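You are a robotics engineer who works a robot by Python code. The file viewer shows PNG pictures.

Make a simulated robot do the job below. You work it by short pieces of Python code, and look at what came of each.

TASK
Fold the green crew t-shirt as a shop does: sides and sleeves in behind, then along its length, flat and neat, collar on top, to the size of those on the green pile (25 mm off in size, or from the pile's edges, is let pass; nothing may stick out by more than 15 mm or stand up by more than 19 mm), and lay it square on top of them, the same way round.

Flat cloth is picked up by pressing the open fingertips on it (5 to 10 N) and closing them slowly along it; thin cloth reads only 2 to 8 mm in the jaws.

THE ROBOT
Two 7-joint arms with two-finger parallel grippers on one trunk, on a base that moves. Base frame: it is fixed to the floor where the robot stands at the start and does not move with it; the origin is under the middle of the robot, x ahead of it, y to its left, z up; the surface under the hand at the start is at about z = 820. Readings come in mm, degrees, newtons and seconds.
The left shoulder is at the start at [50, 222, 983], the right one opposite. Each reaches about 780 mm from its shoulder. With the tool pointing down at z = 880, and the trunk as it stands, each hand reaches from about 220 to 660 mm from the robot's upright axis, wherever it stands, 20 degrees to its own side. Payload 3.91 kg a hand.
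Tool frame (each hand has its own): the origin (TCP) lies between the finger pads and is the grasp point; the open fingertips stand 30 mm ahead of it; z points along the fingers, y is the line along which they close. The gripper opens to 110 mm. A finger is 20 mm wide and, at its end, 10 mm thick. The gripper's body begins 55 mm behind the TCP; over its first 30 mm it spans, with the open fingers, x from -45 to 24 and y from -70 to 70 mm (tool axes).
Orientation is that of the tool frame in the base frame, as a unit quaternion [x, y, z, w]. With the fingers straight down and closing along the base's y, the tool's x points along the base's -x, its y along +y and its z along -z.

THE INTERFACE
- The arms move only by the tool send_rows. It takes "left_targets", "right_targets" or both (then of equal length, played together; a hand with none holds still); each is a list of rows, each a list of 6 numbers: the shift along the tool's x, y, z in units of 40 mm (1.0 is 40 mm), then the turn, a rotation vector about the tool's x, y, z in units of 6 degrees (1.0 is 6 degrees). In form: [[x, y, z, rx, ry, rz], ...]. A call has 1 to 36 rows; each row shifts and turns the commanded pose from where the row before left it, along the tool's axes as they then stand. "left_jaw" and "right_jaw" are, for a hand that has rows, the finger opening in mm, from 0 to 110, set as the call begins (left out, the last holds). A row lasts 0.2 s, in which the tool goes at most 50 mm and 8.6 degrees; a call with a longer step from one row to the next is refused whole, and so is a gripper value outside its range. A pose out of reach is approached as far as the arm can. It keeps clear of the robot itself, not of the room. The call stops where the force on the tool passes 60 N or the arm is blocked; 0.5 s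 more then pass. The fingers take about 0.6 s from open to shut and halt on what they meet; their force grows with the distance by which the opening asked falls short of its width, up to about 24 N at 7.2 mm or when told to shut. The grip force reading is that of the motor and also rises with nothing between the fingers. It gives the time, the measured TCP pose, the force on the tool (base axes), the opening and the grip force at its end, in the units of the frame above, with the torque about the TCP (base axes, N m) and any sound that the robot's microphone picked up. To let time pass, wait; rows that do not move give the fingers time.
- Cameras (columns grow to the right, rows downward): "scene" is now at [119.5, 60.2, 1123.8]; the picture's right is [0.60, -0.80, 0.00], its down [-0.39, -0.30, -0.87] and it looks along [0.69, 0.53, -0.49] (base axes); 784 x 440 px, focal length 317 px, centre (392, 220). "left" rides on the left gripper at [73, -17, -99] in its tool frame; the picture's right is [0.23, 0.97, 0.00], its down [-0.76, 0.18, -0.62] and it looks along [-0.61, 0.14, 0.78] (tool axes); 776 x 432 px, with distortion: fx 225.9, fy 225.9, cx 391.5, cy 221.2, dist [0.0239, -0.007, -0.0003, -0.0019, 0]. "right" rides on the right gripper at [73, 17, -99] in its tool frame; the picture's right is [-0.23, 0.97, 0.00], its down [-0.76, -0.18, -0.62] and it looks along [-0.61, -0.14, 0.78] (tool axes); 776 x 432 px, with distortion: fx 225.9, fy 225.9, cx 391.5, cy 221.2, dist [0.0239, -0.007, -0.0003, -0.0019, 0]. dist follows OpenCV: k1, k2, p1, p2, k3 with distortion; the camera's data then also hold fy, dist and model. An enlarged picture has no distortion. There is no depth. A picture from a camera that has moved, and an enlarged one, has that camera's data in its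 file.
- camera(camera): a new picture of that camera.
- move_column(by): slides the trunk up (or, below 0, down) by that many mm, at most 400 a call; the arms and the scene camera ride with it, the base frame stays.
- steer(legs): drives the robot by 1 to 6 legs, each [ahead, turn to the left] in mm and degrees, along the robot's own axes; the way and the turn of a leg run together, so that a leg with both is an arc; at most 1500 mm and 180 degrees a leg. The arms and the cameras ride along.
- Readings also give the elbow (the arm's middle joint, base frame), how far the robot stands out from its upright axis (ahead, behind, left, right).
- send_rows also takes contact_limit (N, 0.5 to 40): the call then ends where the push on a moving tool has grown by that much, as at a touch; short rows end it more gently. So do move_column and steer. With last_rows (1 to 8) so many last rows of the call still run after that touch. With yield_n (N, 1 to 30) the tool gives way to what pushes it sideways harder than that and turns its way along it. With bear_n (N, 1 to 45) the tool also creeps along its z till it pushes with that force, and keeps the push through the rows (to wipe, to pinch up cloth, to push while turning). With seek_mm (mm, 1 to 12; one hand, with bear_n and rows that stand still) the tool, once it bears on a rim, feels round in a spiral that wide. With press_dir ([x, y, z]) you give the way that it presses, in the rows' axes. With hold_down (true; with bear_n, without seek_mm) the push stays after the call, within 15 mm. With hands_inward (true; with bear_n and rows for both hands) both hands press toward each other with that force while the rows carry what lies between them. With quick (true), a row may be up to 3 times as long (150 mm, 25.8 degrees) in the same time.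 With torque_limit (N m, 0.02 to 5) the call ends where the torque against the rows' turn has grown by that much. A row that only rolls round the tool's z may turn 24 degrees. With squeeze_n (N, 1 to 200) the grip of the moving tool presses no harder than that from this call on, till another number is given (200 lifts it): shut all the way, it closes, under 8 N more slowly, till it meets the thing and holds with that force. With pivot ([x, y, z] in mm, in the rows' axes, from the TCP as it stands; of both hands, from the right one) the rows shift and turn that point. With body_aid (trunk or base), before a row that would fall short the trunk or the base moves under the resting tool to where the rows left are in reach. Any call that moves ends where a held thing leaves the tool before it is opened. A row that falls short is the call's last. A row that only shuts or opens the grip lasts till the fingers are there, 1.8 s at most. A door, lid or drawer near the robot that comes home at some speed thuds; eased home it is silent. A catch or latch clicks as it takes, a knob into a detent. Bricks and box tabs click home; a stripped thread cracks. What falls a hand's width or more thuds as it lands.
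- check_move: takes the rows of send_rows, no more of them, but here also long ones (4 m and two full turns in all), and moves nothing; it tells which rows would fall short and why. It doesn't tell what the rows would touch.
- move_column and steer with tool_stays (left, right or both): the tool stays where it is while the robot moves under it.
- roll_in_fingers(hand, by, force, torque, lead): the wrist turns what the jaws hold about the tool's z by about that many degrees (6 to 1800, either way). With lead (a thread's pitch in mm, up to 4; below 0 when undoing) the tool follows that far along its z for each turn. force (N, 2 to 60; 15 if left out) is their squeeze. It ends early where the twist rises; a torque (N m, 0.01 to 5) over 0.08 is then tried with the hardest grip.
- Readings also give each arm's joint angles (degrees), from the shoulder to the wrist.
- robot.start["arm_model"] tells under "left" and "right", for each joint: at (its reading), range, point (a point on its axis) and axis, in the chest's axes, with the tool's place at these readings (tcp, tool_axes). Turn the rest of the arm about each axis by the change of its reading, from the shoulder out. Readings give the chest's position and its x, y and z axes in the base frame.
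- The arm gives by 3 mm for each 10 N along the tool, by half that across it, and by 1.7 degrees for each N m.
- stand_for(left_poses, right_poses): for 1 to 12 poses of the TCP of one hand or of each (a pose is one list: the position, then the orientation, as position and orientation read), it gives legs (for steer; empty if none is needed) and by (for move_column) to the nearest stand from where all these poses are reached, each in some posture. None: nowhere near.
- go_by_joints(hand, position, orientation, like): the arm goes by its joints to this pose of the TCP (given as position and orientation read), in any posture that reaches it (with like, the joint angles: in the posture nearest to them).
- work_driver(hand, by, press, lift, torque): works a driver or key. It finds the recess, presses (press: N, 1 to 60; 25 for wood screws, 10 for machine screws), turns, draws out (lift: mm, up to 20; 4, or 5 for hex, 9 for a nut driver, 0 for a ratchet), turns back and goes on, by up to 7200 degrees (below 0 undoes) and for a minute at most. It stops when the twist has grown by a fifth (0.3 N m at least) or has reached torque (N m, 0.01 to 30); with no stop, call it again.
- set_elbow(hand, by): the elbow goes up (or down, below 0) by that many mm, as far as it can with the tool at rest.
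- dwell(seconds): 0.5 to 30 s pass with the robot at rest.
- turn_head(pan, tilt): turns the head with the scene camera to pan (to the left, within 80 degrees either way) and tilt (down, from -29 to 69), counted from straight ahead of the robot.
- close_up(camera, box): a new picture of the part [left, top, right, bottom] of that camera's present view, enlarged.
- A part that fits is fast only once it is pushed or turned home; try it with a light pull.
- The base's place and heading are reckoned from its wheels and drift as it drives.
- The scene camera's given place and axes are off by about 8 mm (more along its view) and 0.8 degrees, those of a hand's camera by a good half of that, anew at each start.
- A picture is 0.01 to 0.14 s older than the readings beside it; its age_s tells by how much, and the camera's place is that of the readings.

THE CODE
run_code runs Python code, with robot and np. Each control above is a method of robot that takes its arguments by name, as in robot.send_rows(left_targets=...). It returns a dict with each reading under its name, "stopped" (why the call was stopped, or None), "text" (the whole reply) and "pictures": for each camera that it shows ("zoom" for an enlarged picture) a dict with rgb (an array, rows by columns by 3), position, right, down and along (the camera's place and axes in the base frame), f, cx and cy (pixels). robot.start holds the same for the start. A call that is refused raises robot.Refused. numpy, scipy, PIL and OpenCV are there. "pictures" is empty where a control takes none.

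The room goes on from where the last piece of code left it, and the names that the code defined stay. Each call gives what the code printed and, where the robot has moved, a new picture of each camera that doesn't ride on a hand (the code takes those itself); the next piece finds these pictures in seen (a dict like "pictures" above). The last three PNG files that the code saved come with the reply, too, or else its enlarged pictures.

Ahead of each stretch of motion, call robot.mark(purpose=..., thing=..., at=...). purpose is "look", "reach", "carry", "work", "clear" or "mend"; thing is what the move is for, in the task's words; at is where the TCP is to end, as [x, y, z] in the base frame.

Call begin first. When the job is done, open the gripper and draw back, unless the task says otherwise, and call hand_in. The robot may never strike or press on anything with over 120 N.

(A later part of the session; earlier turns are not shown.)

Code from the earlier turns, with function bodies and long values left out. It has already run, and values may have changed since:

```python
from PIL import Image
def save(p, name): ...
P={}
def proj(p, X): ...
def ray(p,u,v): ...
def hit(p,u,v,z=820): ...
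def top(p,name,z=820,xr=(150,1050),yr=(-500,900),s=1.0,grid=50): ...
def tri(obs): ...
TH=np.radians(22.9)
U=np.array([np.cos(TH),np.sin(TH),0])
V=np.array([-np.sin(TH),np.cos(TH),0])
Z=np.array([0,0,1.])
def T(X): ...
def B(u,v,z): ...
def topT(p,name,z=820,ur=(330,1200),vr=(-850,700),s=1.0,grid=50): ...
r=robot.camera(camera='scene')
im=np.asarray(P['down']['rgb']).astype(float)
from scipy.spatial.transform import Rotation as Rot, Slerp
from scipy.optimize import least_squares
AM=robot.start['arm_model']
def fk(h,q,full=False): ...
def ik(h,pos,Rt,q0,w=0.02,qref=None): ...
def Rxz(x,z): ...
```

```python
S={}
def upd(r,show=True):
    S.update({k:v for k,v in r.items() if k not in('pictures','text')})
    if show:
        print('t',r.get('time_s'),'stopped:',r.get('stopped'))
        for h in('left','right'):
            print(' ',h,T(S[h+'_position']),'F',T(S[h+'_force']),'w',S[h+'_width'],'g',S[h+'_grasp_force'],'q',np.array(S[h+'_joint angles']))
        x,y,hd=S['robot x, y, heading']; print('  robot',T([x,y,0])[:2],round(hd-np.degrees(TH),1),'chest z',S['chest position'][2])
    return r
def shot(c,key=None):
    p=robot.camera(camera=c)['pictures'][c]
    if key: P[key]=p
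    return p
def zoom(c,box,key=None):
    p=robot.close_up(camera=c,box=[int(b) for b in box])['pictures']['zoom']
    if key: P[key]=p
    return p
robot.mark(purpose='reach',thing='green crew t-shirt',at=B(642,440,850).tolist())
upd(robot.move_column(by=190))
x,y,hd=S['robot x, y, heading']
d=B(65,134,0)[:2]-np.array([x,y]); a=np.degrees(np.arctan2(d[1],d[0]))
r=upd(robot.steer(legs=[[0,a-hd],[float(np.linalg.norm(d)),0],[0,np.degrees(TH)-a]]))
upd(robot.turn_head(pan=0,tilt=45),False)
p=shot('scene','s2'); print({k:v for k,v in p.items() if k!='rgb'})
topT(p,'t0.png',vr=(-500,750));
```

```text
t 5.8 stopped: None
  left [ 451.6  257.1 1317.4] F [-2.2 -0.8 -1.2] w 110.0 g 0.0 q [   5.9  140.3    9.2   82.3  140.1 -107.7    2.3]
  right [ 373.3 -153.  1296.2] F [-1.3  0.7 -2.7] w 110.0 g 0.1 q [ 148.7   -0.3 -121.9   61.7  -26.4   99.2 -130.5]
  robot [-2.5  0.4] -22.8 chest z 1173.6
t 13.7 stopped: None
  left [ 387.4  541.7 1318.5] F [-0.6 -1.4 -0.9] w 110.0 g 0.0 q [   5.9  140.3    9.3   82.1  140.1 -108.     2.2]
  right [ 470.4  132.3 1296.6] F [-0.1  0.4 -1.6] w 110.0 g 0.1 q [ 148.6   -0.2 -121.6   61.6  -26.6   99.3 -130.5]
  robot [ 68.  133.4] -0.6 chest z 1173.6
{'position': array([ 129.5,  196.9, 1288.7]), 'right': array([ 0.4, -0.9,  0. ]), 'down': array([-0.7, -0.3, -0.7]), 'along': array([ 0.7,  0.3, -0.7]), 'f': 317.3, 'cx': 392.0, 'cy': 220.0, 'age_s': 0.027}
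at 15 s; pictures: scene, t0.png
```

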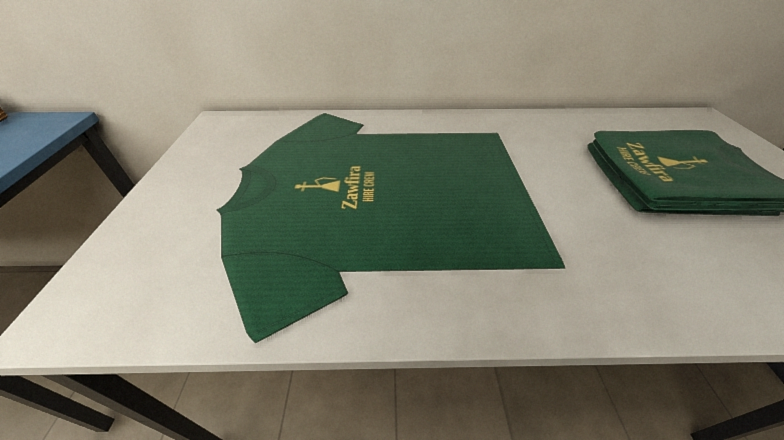

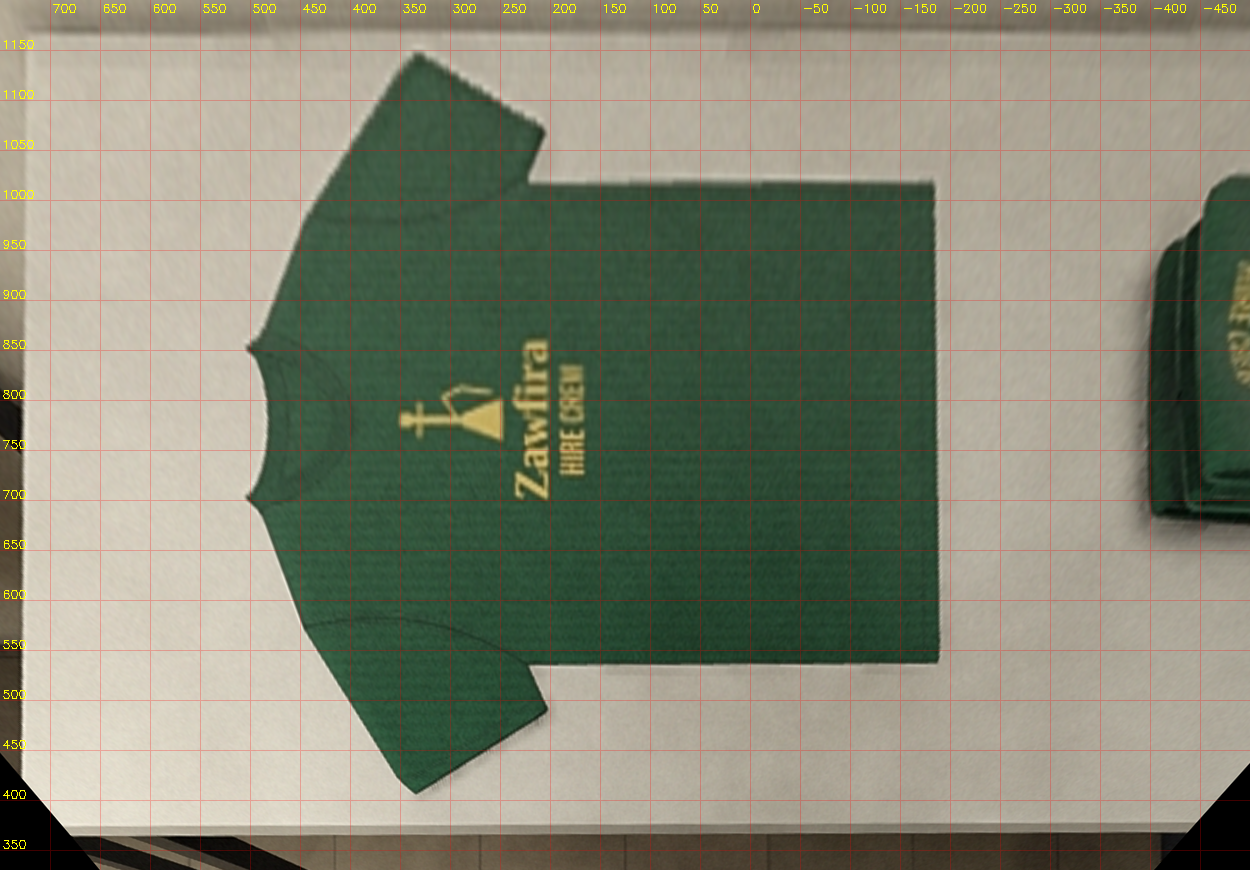

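```python
p=zoom('scene',[575,112,784,230],'pz2'); save(p,'a.png')
topT(p,'t2.png',z=870,ur=(600,1000),vr=(-800,-350),s=2)
p=shot('right','r1'); save(p,'b.png')
```

```text
at 15 s; pictures: a.png, t2.png, b.png
```

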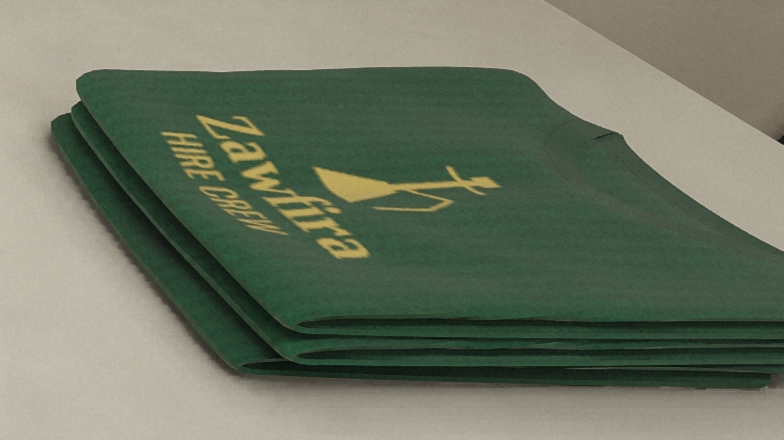

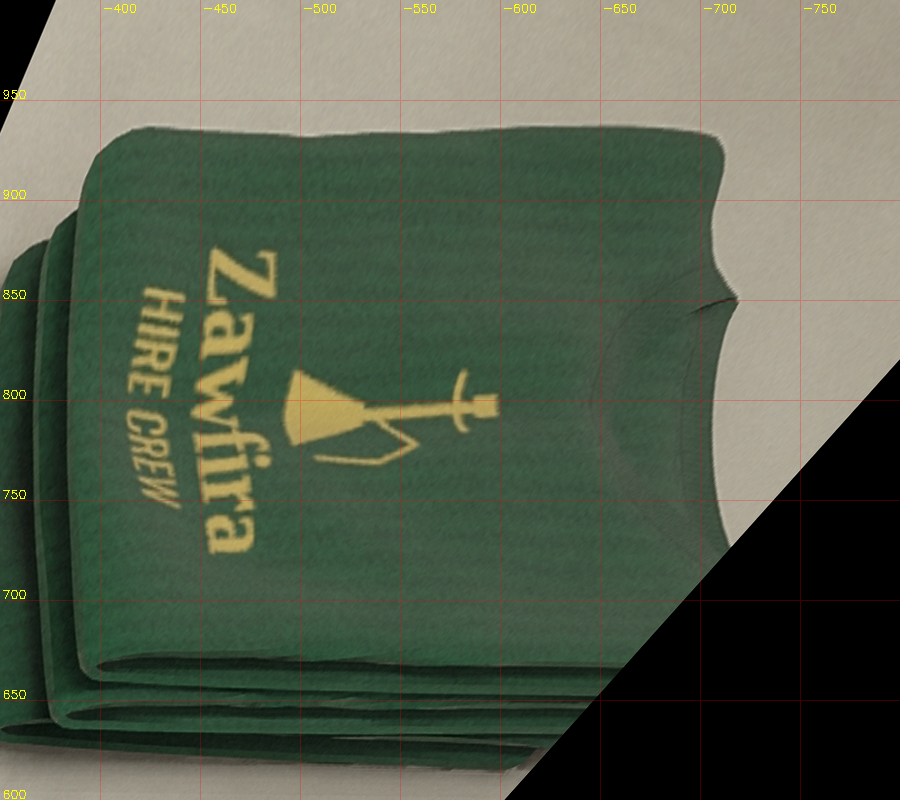

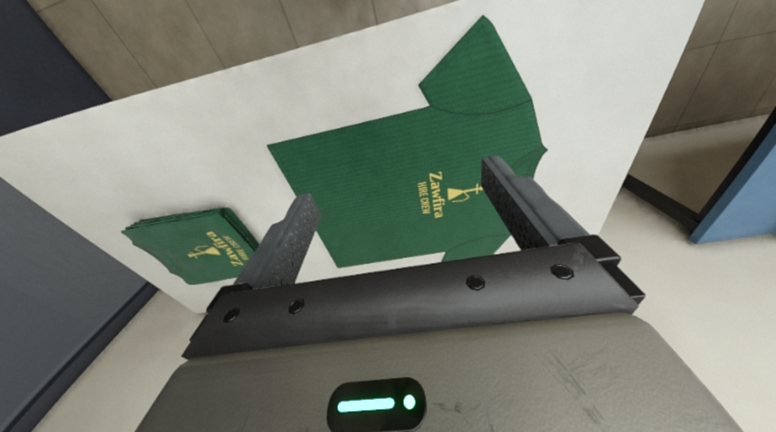

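```python
def Rtool(xdir,zdir=(0,0,-1)):
    # directions given in table axes (u,v,z)
    return Rxz(B(*xdir),B(*zdir))
def quat(R): return Rot.from_matrix(R).as_quat().tolist()
def pose(h): return np.array(S[h+'_position'],float),Rot.from_quat(S[h+'_orientation']).as_matrix()
def tochest(pos,R):
    A=np.array(S['chest axes']).T; hd=np.radians(S['robot x, y, heading'][2]); A=Rot.from_rotvec([0,0,hd]).as_matrix()
    return A.T@(pos-np.array(S['chest position'])),A.T@R
RL=Rtool((0,1,0));RR=Rtool((0,-1,0))
pl=B(642,441,925);pr=B(643,-168,925)
ql,e=ik('left',*tochest(pl,RL),[80,40,-88,65,85,-82,-68]);print(ql,e)
qr,e=ik('right',*tochest(pr,RR),[80,40,-88,65,85,-82,-68]);print(qr,e)
robot.mark(purpose='reach',thing='green crew t-shirt',at=pr.tolist())
try:
    r=upd(robot.go_by_joints(hand='right',position=pr.tolist(),orientation=quat(RR),like=qr.tolist()))
except robot.Refused as ex: print('R',ex)
robot.mark(purpose='reach',thing='green crew t-shirt',at=pl.tolist())
try:
    r=upd(robot.go_by_joints(hand='left',position=pl.tolist(),orientation=quat(RL),like=ql.tolist()))
except robot.Refused as ex: print('L',ex)
save(shot('left','l2'),'a.png');save(shot('right','r2'),'b.png')
```

```text
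[ 82.9  38.1 -88.6  57.4  86.9 -84.5 -70.1] 0.0006502644222911796
[ 83.   35.  -88.6  55.4  86.8 -84.6 -70.1] 0.000658513990262245
t 19.9 stopped: None
  left [ 387.9  541.2 1318.6] F [ 0.2 -1.5 -1.3] w 110.0 g 0.1 q [   5.9  140.3    9.3   82.1  140.1 -108.     2.2]
  right [ 642.5 -167.7  924.6] F [-0.3  1.8 -1. ] w 110.0 g 0.1 q [ 83.8  34.9 -90.3  55.7  87.8 -83.8 -69.7]
  robot [ 68.  133.4] -0.6 chest z 1173.7
t 23.8 stopped: None
  left [642.2 441.2 925.3] F [-1.2 -0.1  1. ] w 110.0 g 0.0 q [ 81.6  38.4 -85.9  57.7  84.8 -85.5 -70. ]
  right [ 642.6 -167.8  925.1] F [-1.   2.6 -0.5] w 110.0 g 0.0 q [ 83.8  34.9 -90.3  55.8  87.7 -83.8 -69.7]
  robot [ 68.  133.4] -0.6 chest z 1173.8
at 24 s; pictures: scene, a.png, b.png
```

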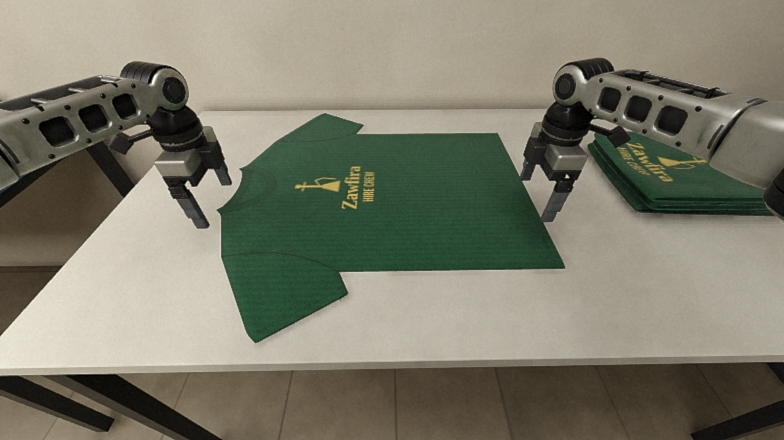

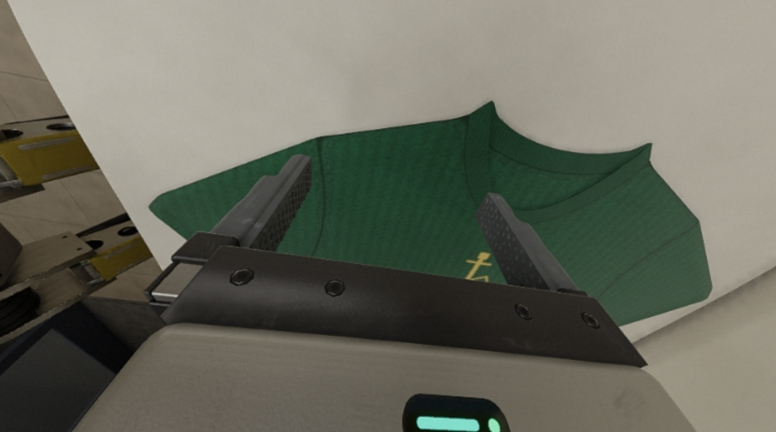

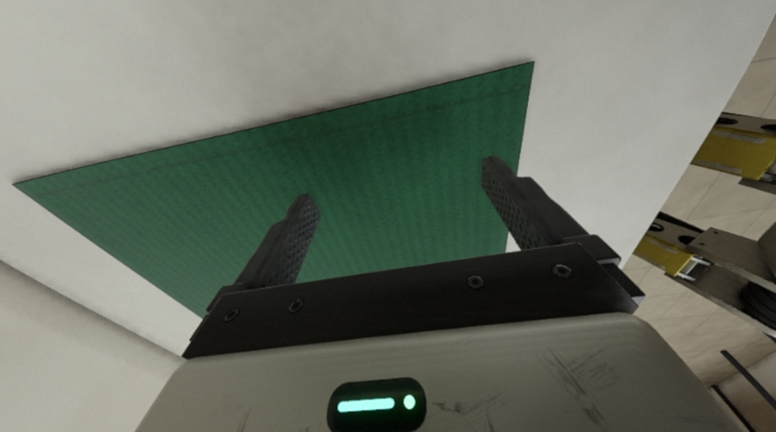

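```python
a=topT(P['l2'],'t0.png',z=822,ur=(380,1000),vr=(250,560),s=1.5)
b=topT(P['r2'],'t1.png',z=822,ur=(450,1070),vr=(-280,30),s=1.5)
Image.fromarray(np.hstack([np.array(Image.open('t0.png')),np.array(Image.open('t1.png'))])).save('t2.png')
import os; os.remove('t0.png'); os.remove('t1.png')
print(T(hit(P['r2'],534,62,822)),T(hit(P['r2'],13,184,822)))
for uv in [(493,101),(652,143),(320,138),(149,207)]: print(T(hit(P['l2'],*uv,822)))
def gam(p,g=0.6): return (255*(np.asarray(p['rgb'])/255.)**g).astype(np.uint8)
Image.fromarray(gam(zoom('left',[0,80,260,360],'bl'))).save('a.png')
Image.fromarray(gam(zoom('right',[560,90,776,420],'br'))).save('b.png')
```

```text
[ 528.4 -205.7  822. ] [1019.2 -216.   822. ]
[713.4 496.4 822. ]
[868.6 497.  822. ]
[579.1 435.4 822. ]
[405.8 319.1 822. ]
at 24 s; pictures: t2.png, a.png, b.png
```

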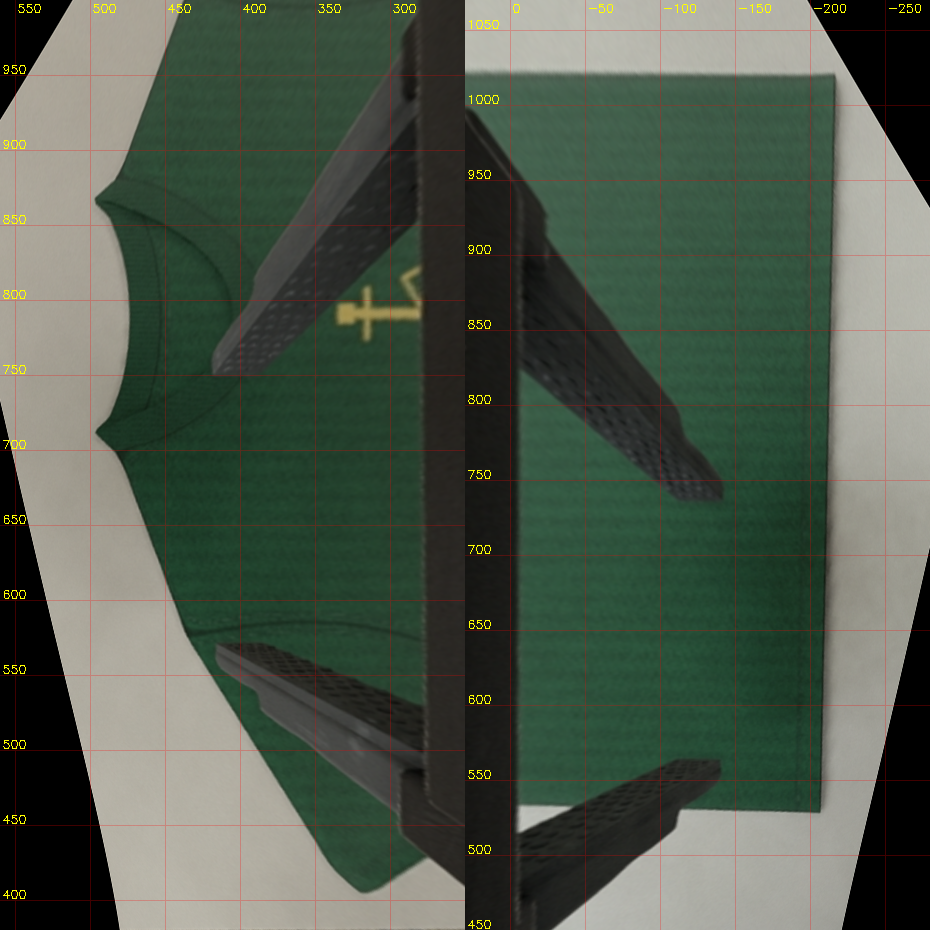

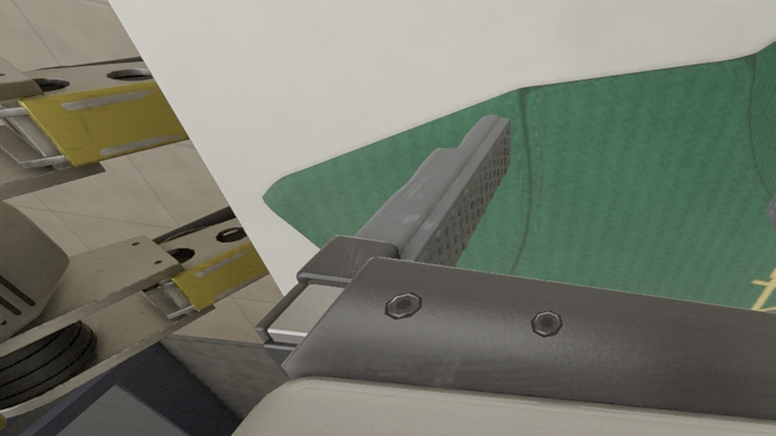

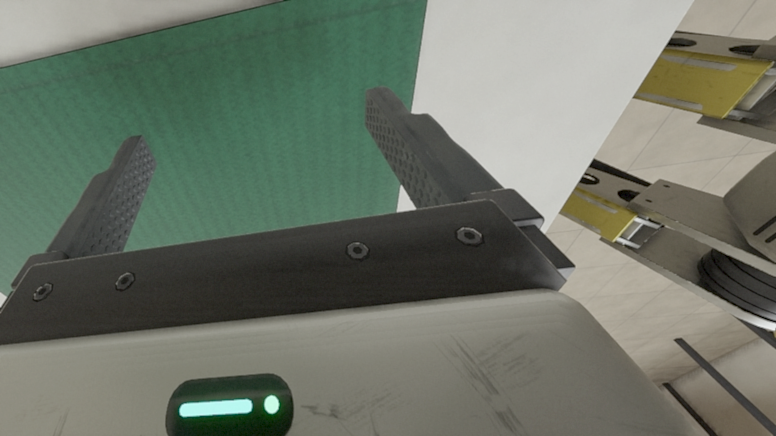

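```python
from scipy.interpolate import PchipInterpolator
def rows_from(p0,R0,poses):
    rows=[];p,R=p0,R0
    for p1,R1 in poses:
        rows.append(np.r_[R.T@(p1-p)/40,np.degrees(Rot.from_matrix(R.T@R1).as_rotvec())/6].tolist());p,R=p1,R1
    return rows
def plan(W,step=35,rstep=7,n=None,ease=True):
    # W: {hand:[(pos,R),...]} same number of waypoints; smooth path from the present pose
    hs=list(W); full={h:[pose(h)]+[(np.asarray(p,float),R) for p,R in W[h]] for h in hs}
    m=len(full[hs[0]]); seg=[]
    for i in range(m-1):
        seg.append(max(1e-3,*[max(np.linalg.norm(full[h][i+1][0]-full[h][i][0])/step,np.degrees(Rot.from_matrix(full[h][i][1].T@full[h][i+1][1]).magnitude())/rstep) for h in hs]))
    t=np.r_[0,np.cumsum(seg)]
    N=n or max(1,int(np.ceil(t[-1]))+(2 if ease and t[-1]>2 else 0))
    w=np.ones(N)
    if ease and N>4: w[0]=w[-1]=0.35; w[1]=w[-2]=0.75
    s=np.minimum(np.cumsum(w)/w.sum()*t[-1],t[-1])
    out={}
    for h in hs:
        pp=np.array([a for a,_ in full[h]])@np.stack([U,V,Z],1)
        f=PchipInterpolator(t,pp); sl=Slerp(t,Rot.from_matrix([b for _,b in full[h]]))
        out[h]=rows_from(*full[h][0],[(B(*f(x)),sl(x).as_matrix()) for x in s])
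    return out
def check(W,**k):
    rw=plan(W,**k); print(len(list(rw.values())[0]),'rows')
    print(robot.check_move(**{h+'_targets':rw[h][:36] for h in rw})['text'])
def go(W,step=35,rstep=7,n=None,jaw=None,ease=True,show=True,**kw):
    rw=plan(W,step,rstep,n,ease); N=len(list(rw.values())[0])
    for i in range(0,N,36):
        a={h+'_targets':rw[h][i:i+36] for h in rw}
        if jaw is not None and i==0:
            for h in rw:
                j=jaw.get(h) if isinstance(jaw,dict) else jaw
                if j is not None: a[h+'_jaw']=j
        r=upd(robot.send_rows(**a,**kw),show and i+36>=N)
        if r['stopped']: print('STOP',r['stopped']); break
    return r
def still(hs,n,jaw=None,**kw):
    a={h+'_targets':[[0]*6]*n for h in hs}
    if jaw is not None:
        for h in hs: a[h+'_jaw']=jaw
    return upd(robot.send_rows(**a,**kw))
LR=('left','right')
a=np.radians(1.3)
RL=Rtool((np.sin(a),np.cos(a),0));RR=Rtool((-np.sin(a),-np.cos(a),0))
robot.mark(purpose='reach',thing='green crew t-shirt',at=B(654,436,853).tolist())
go({'left':[(B(654,436,885),RL),(B(654,436,863),RL)],'right':[(B(638,-187,885),RR),(B(638,-187,863),RR)]},step=20,jaw=56)
r=still(LR,8,bear_n=8)
print(r['text'])
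save(shot('left'),'a.png');save(shot('right'),'b.png')
```

```text
t 25.5 stopped: None
  left [653.9 435.5 862.5] F [-0.2 -0.   0.8] w 56.5 g 0.0 q [ 75.4  31.9 -85.3  46.3  83.5 -79.3 -76.2]
  right [ 638.  -187.8  862.8] F [-1.9  1.6  1.3] w 55.8 g 0.1 q [ 76.9  34.3 -89.7  50.2  86.5 -77.8 -73.2]
  robot [ 68.  133.3] -0.6 chest z 1173.8
t 27.2 stopped: None
  left [654.1 435.4 852.3] F [-1.6 -0.2  8. ] w 56.5 g 0.1 q [ 74.2  31.  -85.   44.4  83.1 -78.  -77.1]
  right [ 638.4 -186.8  852.4] F [-2.4  0.5  7.5] w 55.8 g 0.1 q [ 75.7  33.3 -89.5  48.5  86.1 -76.5 -74. ]
  robot [ 68.  133.4] -0.6 chest z 1173.9
time_s: 27.2
left_position: [433.1, 655.6, 852.3]
left_orientation: [0.562, 0.827, -0.001, 0.003]
left_force: [-1.4, -0.8, 8.0]
left_mean force: [-0.79, -0.34, 3.8]
left_torque: [0.07, 0.01, 0.18]
left_width: 56.5
left_grasp_force: 0.1
left_joint angles: [74.2, 31.0, -85.0, 44.4, 83.1, -78.0, -77.1]
left_elbow: [158.0, 595.0, 1103.0]
right_position: [660.8, 76.3, 852.4]
right_orientation: [0.827, -0.562, -0.001, -0.002]
right_force: [-2.4, -0.5, 7.5]
right_mean force: [-2.13, 0.49, 3.36]
right_torque: [-0.19, -0.22, -0.07]
right_width: 55.8
right_grasp_force: 0.1
right_joint angles: [75.7, 33.3, -89.5, 48.5, 86.1, -76.5, -74.0]
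right_elbow: [429.0, -80.0, 1110.0]
left joints allow a turn about the tool's z of: [90.0, -250.0]
right joints allow a turn about the tool's z of: [240.0, -90.0]
trunk travel left (down, up): [-416.0, 67.0]
robot x, y, heading: [10.7, 149.3, 22.3]
stands out: [640.0, 290.0, 420.0, 420.0]
chest position: [8.7, 147.8, 1173.9]
chest axes: [[0.9261, 0.3772, 0.0018], [-0.3772, 0.9261, -0.0001], [-0.0017, -0.0006, 1.0]]
head pan, tilt: [0.0, 45.0]
at 27 s; pictures: scene, a.png, b.png
```

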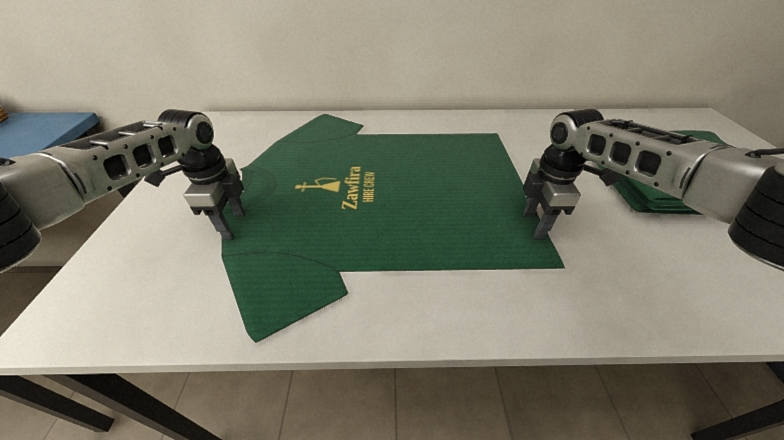

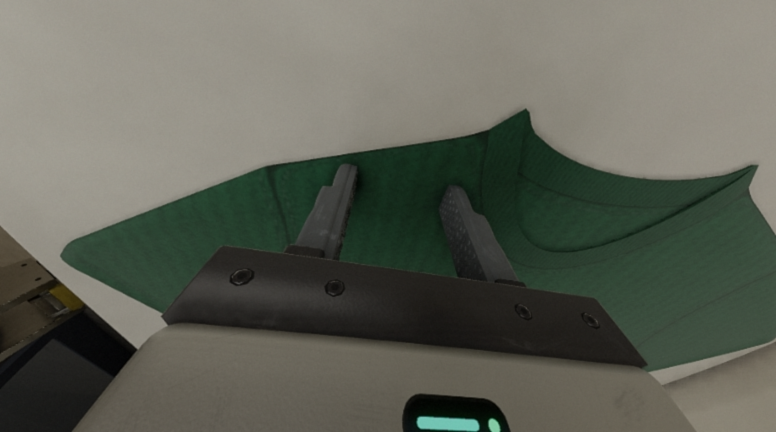

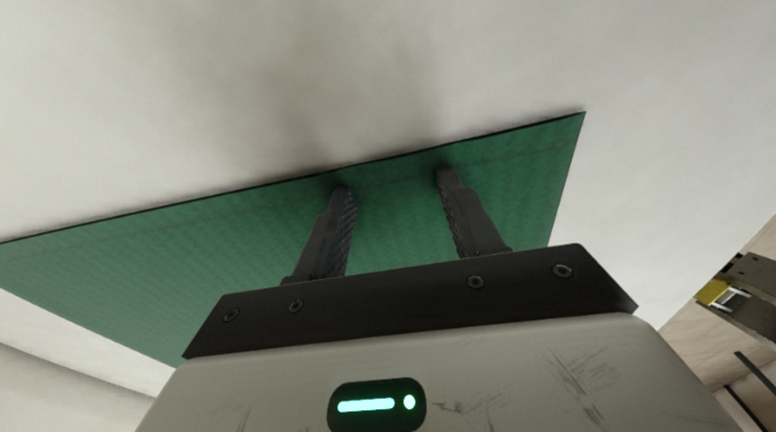

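```python
r=still(LR,10,jaw=0,bear_n=8,squeeze_n=7)
save(zoom('left',[290,100,520,260]),'a.png');save(zoom('right',[280,100,510,260]),'b.png')
```

```text
t 33.2 stopped: None
  left [655.1 434.8 852.4] F [-0.6 -1.6  8.1] w 5.6 g 7.5 q [ 74.1  30.6 -84.6  43.8  83.  -78.1 -77.2]
  right [ 638.4 -186.8  852.5] F [-1.9  1.   7.3] w 4.5 g 7.6 q [ 75.5  33.5 -89.   48.7  85.8 -76.5 -74. ]
  robot [ 68.  133.4] -0.6 chest z 1173.8
at 33 s; pictures: scene, a.png, b.png
```

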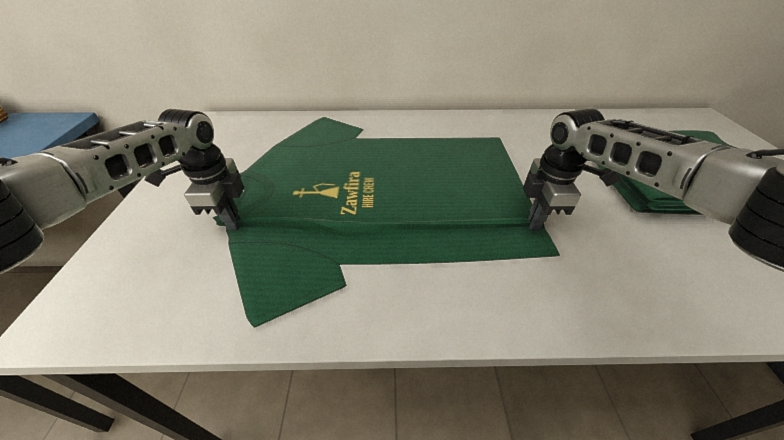

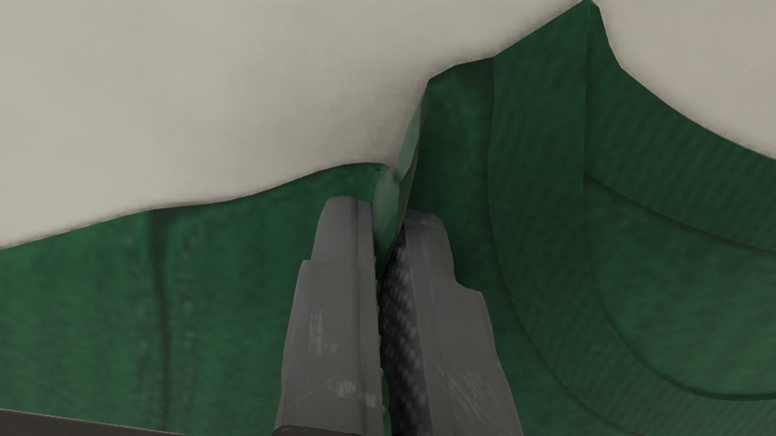

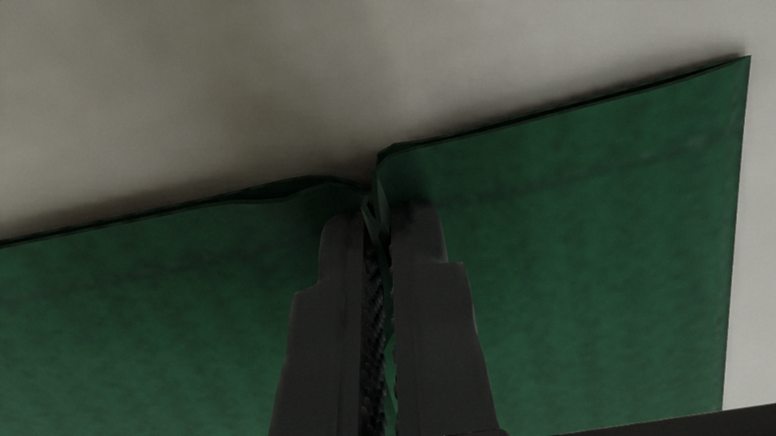

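```python
robot.mark(purpose='work',thing='green crew t-shirt: lift it by the first fold line',at=B(640,436,980).tolist())
pl,_=pose('left');pr,_=pose('right')
r=go({'left':[(pl+[0,0,3],RL),(B(650,436,900),RL),(B(640,436,980),RL)],'right':[(pr+[0,0,3],RR),(B(638,-188,900),RR),(B(632,-188,980),RR)]},step=20,jaw=0,squeeze_n=200)
save(shot('left'),'a.png');Image.fromarray(gam(shot('right'))).save('b.png')
```

```text
t 35.5 stopped: None
  left [639.5 436.  974.6] F [-2.6 -0.4 -1.4] w 4.2 g 24.4 q [ 85.4  39.1 -83.   60.3  84.8 -92.1 -69.9]
  right [ 632.7 -188.1  973.5] F [-0.8  1.  -1.8] w 3.8 g 23.7 q [ 87.4  38.8 -87.   58.8  87.7 -90.7 -69.1]
  robot [ 68.  133.4] -0.6 chest z 1173.9
at 37 s; pictures: scene, a.png, b.png
```

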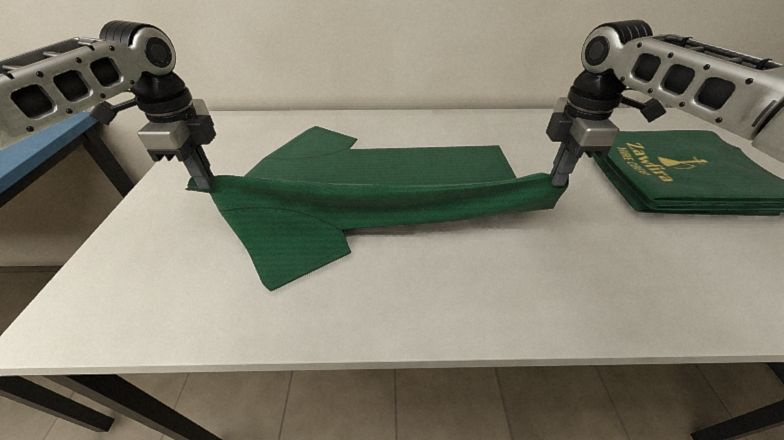

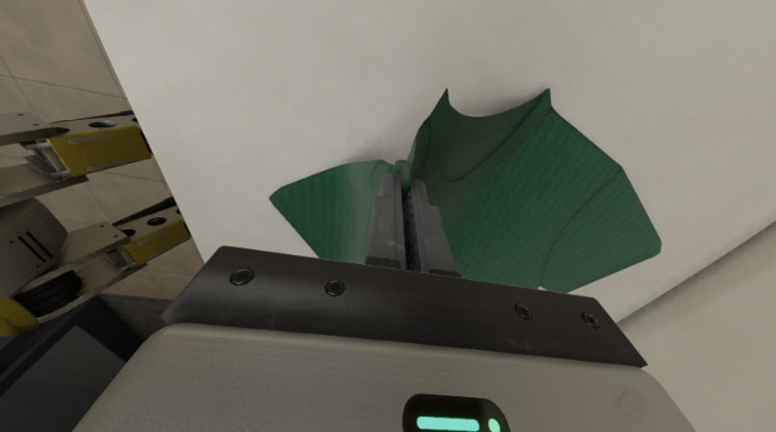

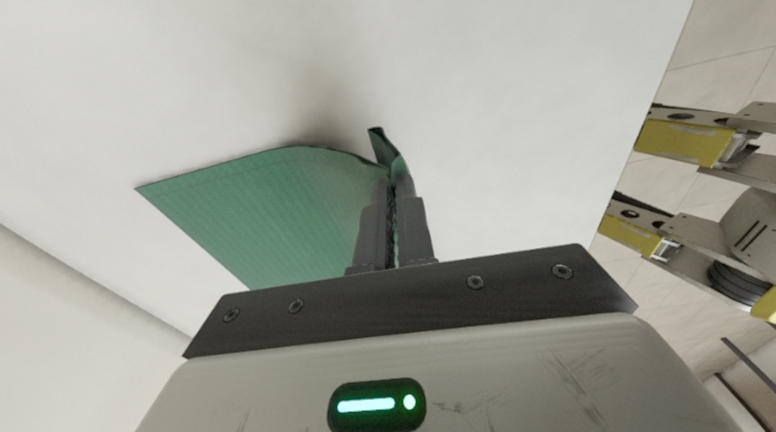

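```python
def RT(side,tilt,yaw=0):
    # closing along u, camera outside; tilt>0: fingers point toward +u
    t=np.radians(tilt);y=np.radians(yaw);s=1 if side=='left' else -1
    return Rtool((s*np.sin(y),s*np.cos(y),0),(np.sin(t),0,-np.cos(t)))
robot.mark(purpose='work',thing='green crew t-shirt: lift it by the first fold line',at=B(335,448,1335).tolist())
upd(robot.move_column(by=55),False)
W={'left':[(B(610,441,1130),RT('left',3,1)),(B(500,445,1275),RT('left',12,0)),(B(335,448,1335),RT('left',25))],
   'right':[(B(606,-187,1130),RT('right',3,1)),(B(500,-184,1275),RT('right',12,0)),(B(335,-182,1335),RT('right',25))]}
check(W,step=30)
```

```text
18 rows
every row is in reach
at 39 s; pictures: scene
```

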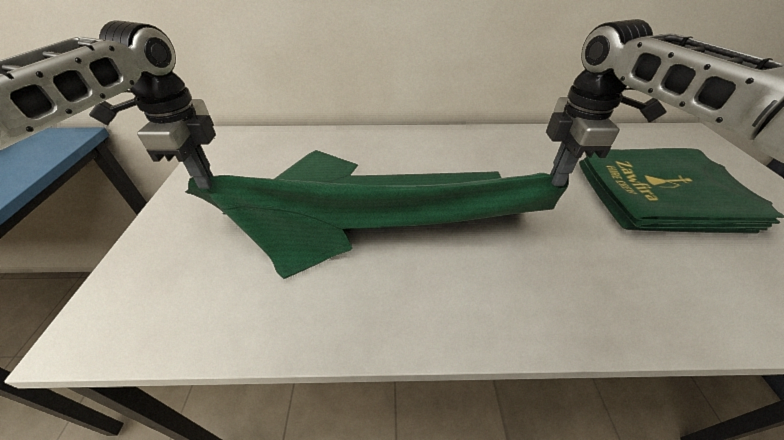

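```python
r=go(W,step=26)
save(shot('left'),'a.png');Image.fromarray(gam(shot('right'))).save('b.png')
```

```text
t 47.8 stopped: None
  left [ 334.   446.4 1335.9] F [-0.1 -3.2 -2.2] w 4.2 g 23.7 q [ 161.9   75.7  -98.2  120.9  120.8 -115.5  -37.6]
  right [ 333.2 -182.1 1333.8] F [-0.5  4.  -3.4] w 3.7 g 23.1 q [ 153.7   75.4  -90.4  121.2  119.6 -115.1  -38.2]
  robot [ 68.  133.4] -0.6 chest z 1229.0
at 49 s; pictures: scene, a.png, b.png
```

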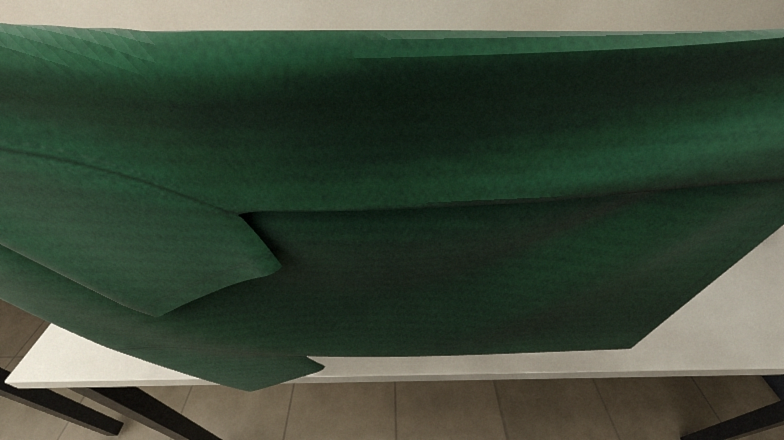

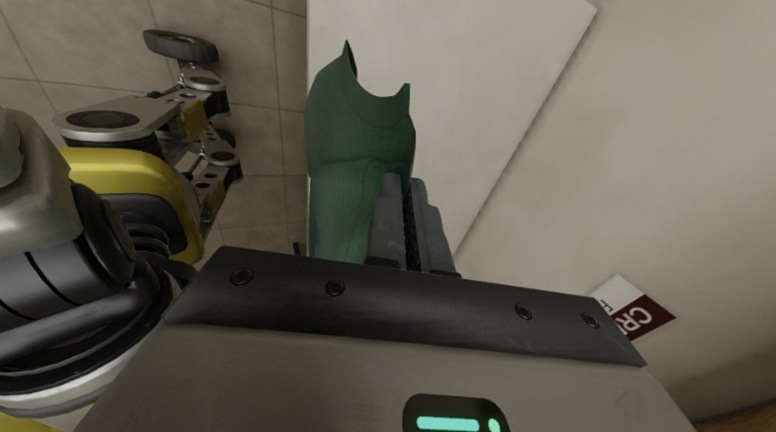

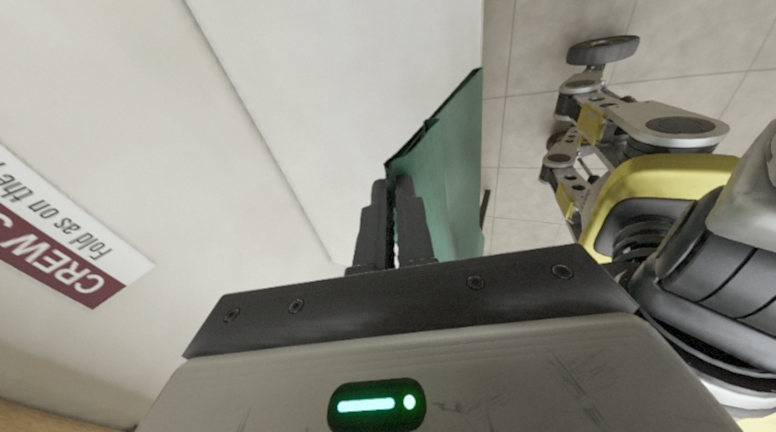

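```python
ps=shot('scene','s3'); pl_=shot('left','l3'); pr_=shot('right','r3')
print('tip',[T(hit(ps,250,391,z)) for z in (815,830,850)],'cuff',[T(hit(ps,325,368,z)) for z in (880,900,920)],'hem',[T(hit(ps,632,348,z)) for z in (930,950,970)],'edge',T(hit(ps,392,375,821)))
Image.fromarray(gam(zoom('right',[0,110,220,330]))[::-1,::-1]).save('a.png')
Image.fromarray(gam(zoom('right',[480,20,776,330],'br'))).save('b.png')
Image.fromarray(gam(zoom('left',[0,10,320,330],'bl'))).save('c.png')
```

```text
tip [array([357.6, 346.4, 815. ]), array([353. , 340.3, 830. ]), array([346.9, 332.1, 850. ])] cuff [array([366.3, 223.1, 880. ]), array([358.9, 219.2, 900. ]), array([351.6, 215.2, 920. ])] hem [array([ 367.8, -187.1,  930. ]), array([ 359.5, -171.7,  950. ]), array([ 351.2, -156.4,  970. ])] edge [375.9 128.5 821. ]
at 50 s; pictures: a.png, b.png, c.png
```

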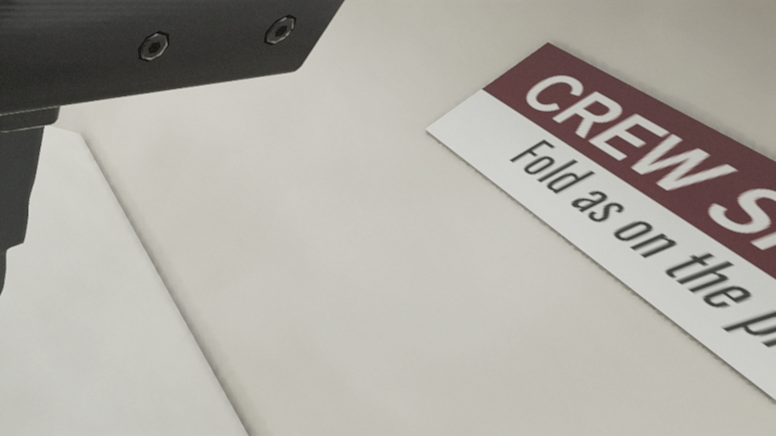

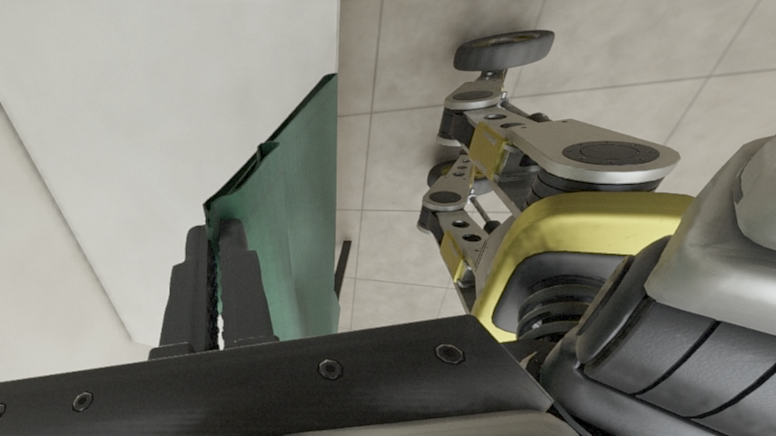

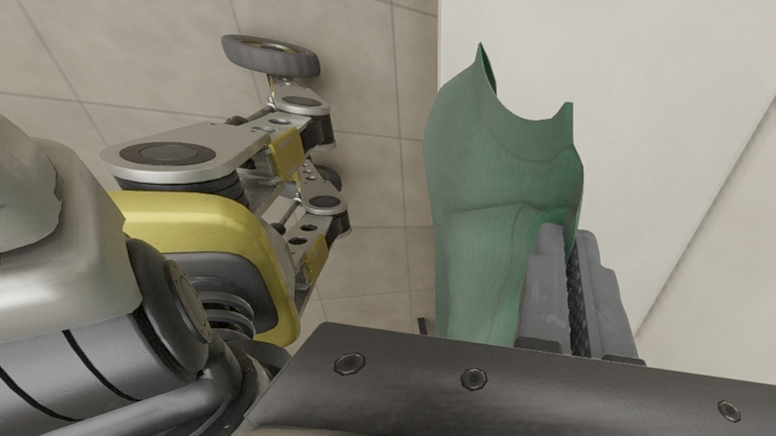

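```python
print(T(P['br']['position']),T(P['bl']['position']))
for k,uv in [('br',(500,240)),('br',(472,310)),('br',(418,225)),('bl',(283,245)),('bl',(300,335)),('bl',(351,228))]:
    print(k,uv,[T(hit(P[k],*uv,z)) for z in (900,800,700,400)])
X,e=tri([(P['br'],444,197),(P['bl'],303,110)]);print('left knee',T(X),e)
X,e=tri([(P['br'],472,95),(P['bl'],325,201)]);print('right knee',T(X),e)
X,e=tri([(P['br'],490,320),(P['bl'],255,225)]);print('pelvis',T(X),e)
```

```text
[ 275.7 -255.8 1415.3] [ 276.5  520.3 1418.8]
br (500, 240) [array([123.9,  67.9, 900. ]), array([ 94.4, 130.7, 800. ]), array([ 64.9, 193.5, 700. ]), array([-23.5, 382. , 400. ])]
br (472, 310) [array([124.8, 212.2, 900. ]), array([ 95.5, 303. , 800. ]), array([ 66.2, 393.8, 700. ]), array([-21.6, 666.3, 400. ])]
br (418, 225) [array([229.1,  45.4, 900. ]), array([220.1, 103.8, 800. ]), array([211.1, 162.3, 700. ]), array([184. , 337.7, 400. ])]
bl (283, 245) [array([137. , 187.7, 900. ]), array([110.1, 123.6, 800. ]), array([ 83.2,  59.4, 700. ]), array([   2.5, -132.9,  400. ])]
bl (300, 335) [array([116. , -14.4, 900. ]), array([  85. , -117.5,  800. ]), array([  54.1, -220.6,  700. ]), array([ -38.7, -529.8,  400. ])]
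bl (351, 228) [array([229.6, 217. , 900. ]), array([220.6, 158.6, 800. ]), array([211.5, 100.1, 700. ]), array([184.4, -75.3, 400. ])]
left knee [130.3 250.9 388.8] [2.6 2.6]
right knee [124.6  -3.4 363.7] [2.4 2.4]
pelvis [106.4 223.7 905. ] [8.3 8.3]
at 50 s; pictures: none, as the robot has not moved
```

```python
robot.mark(purpose='work',thing='green crew t-shirt: lay it face down with the first side folded in',at=B(843,447,862).tolist())
W={'left':[(B(333,447,1250),RT('left',20)),(B(345,447,1170),RT('left',12)),(B(420,447,1090),RT('left',5)),(B(520,447,1040),RT('left',0))],
   'right':[(B(333,-182,1250),RT('right',20)),(B(345,-182,1170),RT('right',12)),(B(420,-182,1090),RT('right',5)),(B(520,-182,1040),RT('right',0))]}
check(W,step=24)
r=go(W,step=24)
save(shot('left'),'a.png');Image.fromarray(gam(shot('right'))).save('b.png')
```

```text
19 rows
every row is in reach
t 54.3 stopped: None
  left [ 521.3  447.5 1041.2] F [-0.7 -1.7 -0.3] w 4.1 g 24.5 q [ 114.1   59.2 -121.3   99.3  100.   -77.5  -53.7]
  right [ 520.3 -182.4 1040.4] F [-1.6  3.6 -1.1] w 3.7 g 23.3 q [ 110.4   57.6 -117.    97.8   99.6  -78.8  -54.1]
  robot [ 68.  133.4] -0.6 chest z 1228.5
at 55 s; pictures: scene, a.png, b.png
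```

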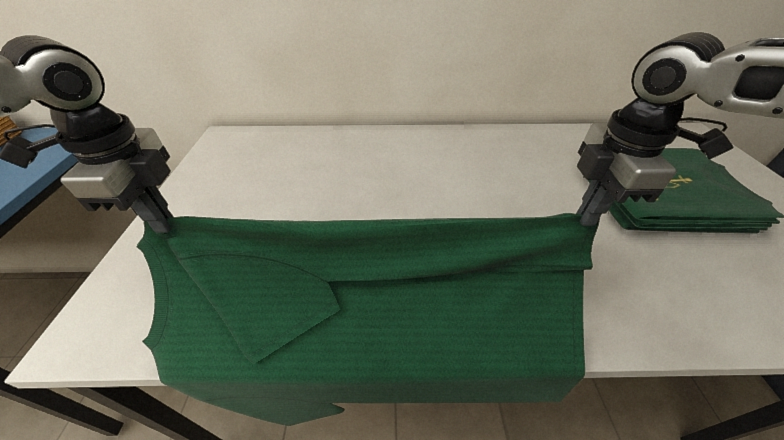

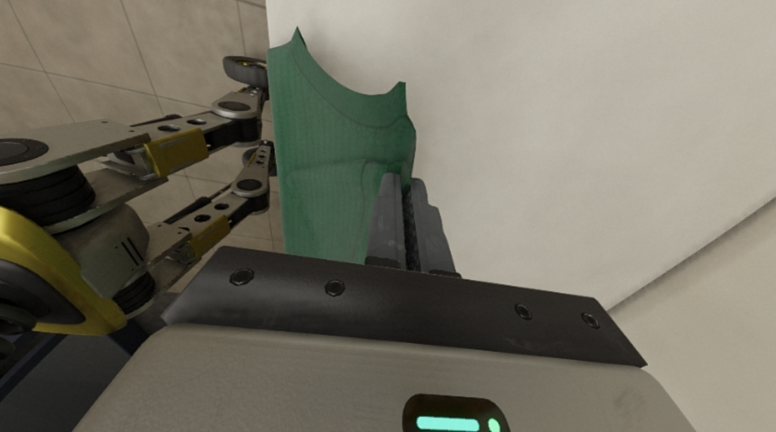

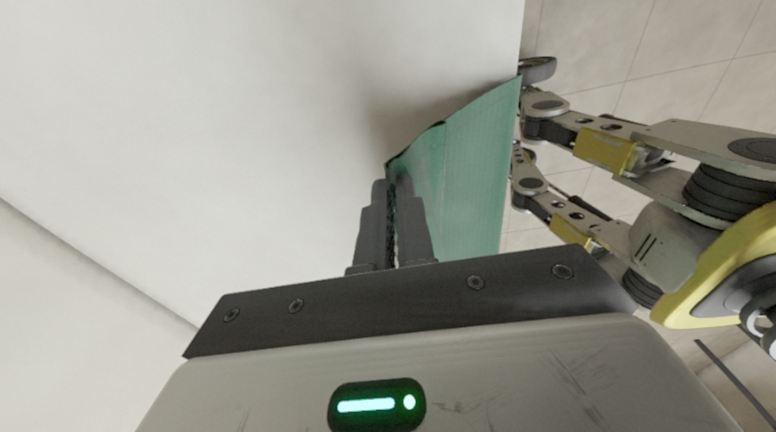

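```python
upd(robot.move_column(by=-70),False)
r=upd(robot.steer(legs=[[160,0]]))
pl=T(pose('left')[0]);pr=T(pose('right')[0])
W={'left':[(B(790,pl[1],905),RT('left',2)),(B(835,pl[1],872),RT('left',5))],
   'right':[(B(790,pr[1],905),RT('right',2)),(B(835,pr[1],872),RT('right',5))]}
check(W,step=22)
```

```text
t 58.1 stopped: None
  left [684.2 444.6 971.5] F [-0.3 -2.7  0. ] w 4.1 g 23.5 q [ 113.6   59.  -120.6   98.8  100.2  -78.2  -53.9]
  right [ 680.5 -185.6  970.2] F [-1.   2.9 -1.1] w 3.7 g 23.9 q [ 111.6   57.3 -118.6   97.9  100.2  -78.1  -54.1]
  robot [227.6 132.4] -1.0 chest z 1158.4
11 rows
every row is in reach
at 59 s; pictures: scene
```

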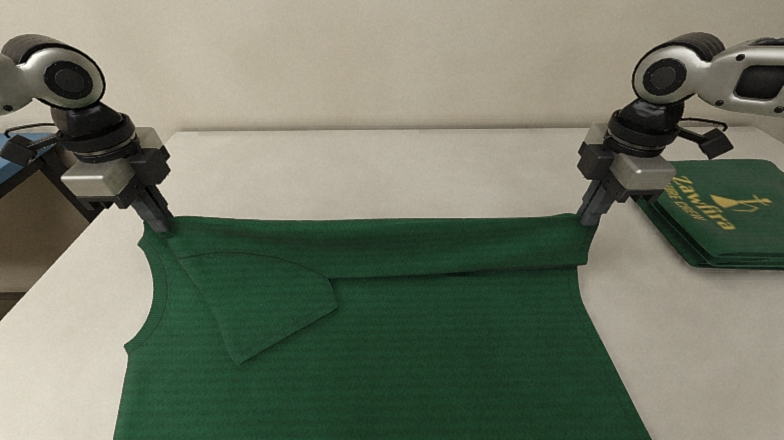

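```python
r=go(W,step=22)
upd(robot.turn_head(pan=0,tilt=60),False)
p=shot('scene','s4'); topT(p,'t0.png',z=823,ur=(300,1000),vr=(-450,700))
save(shot('left'),'a.png');Image.fromarray(gam(shot('right'))).save('b.png')
```

```text
t 61.4 stopped: None
  left [835.  443.9 871.6] F [-1.4 -0.4  0.4] w 4.1 g 24.4 q [  88.9   31.9 -114.1   47.   105.6  -66.7  -76.1]
  right [ 835.1 -185.   872.8] F [-2.2  1.9 -1.2] w 3.7 g 24.3 q [  87.8   28.4 -112.4   42.8  105.5  -68.1  -78.4]
  robot [228.2 132.3] -1.0 chest z 1159.5
at 63 s; pictures: scene, t0.png, a.png, b.png
```

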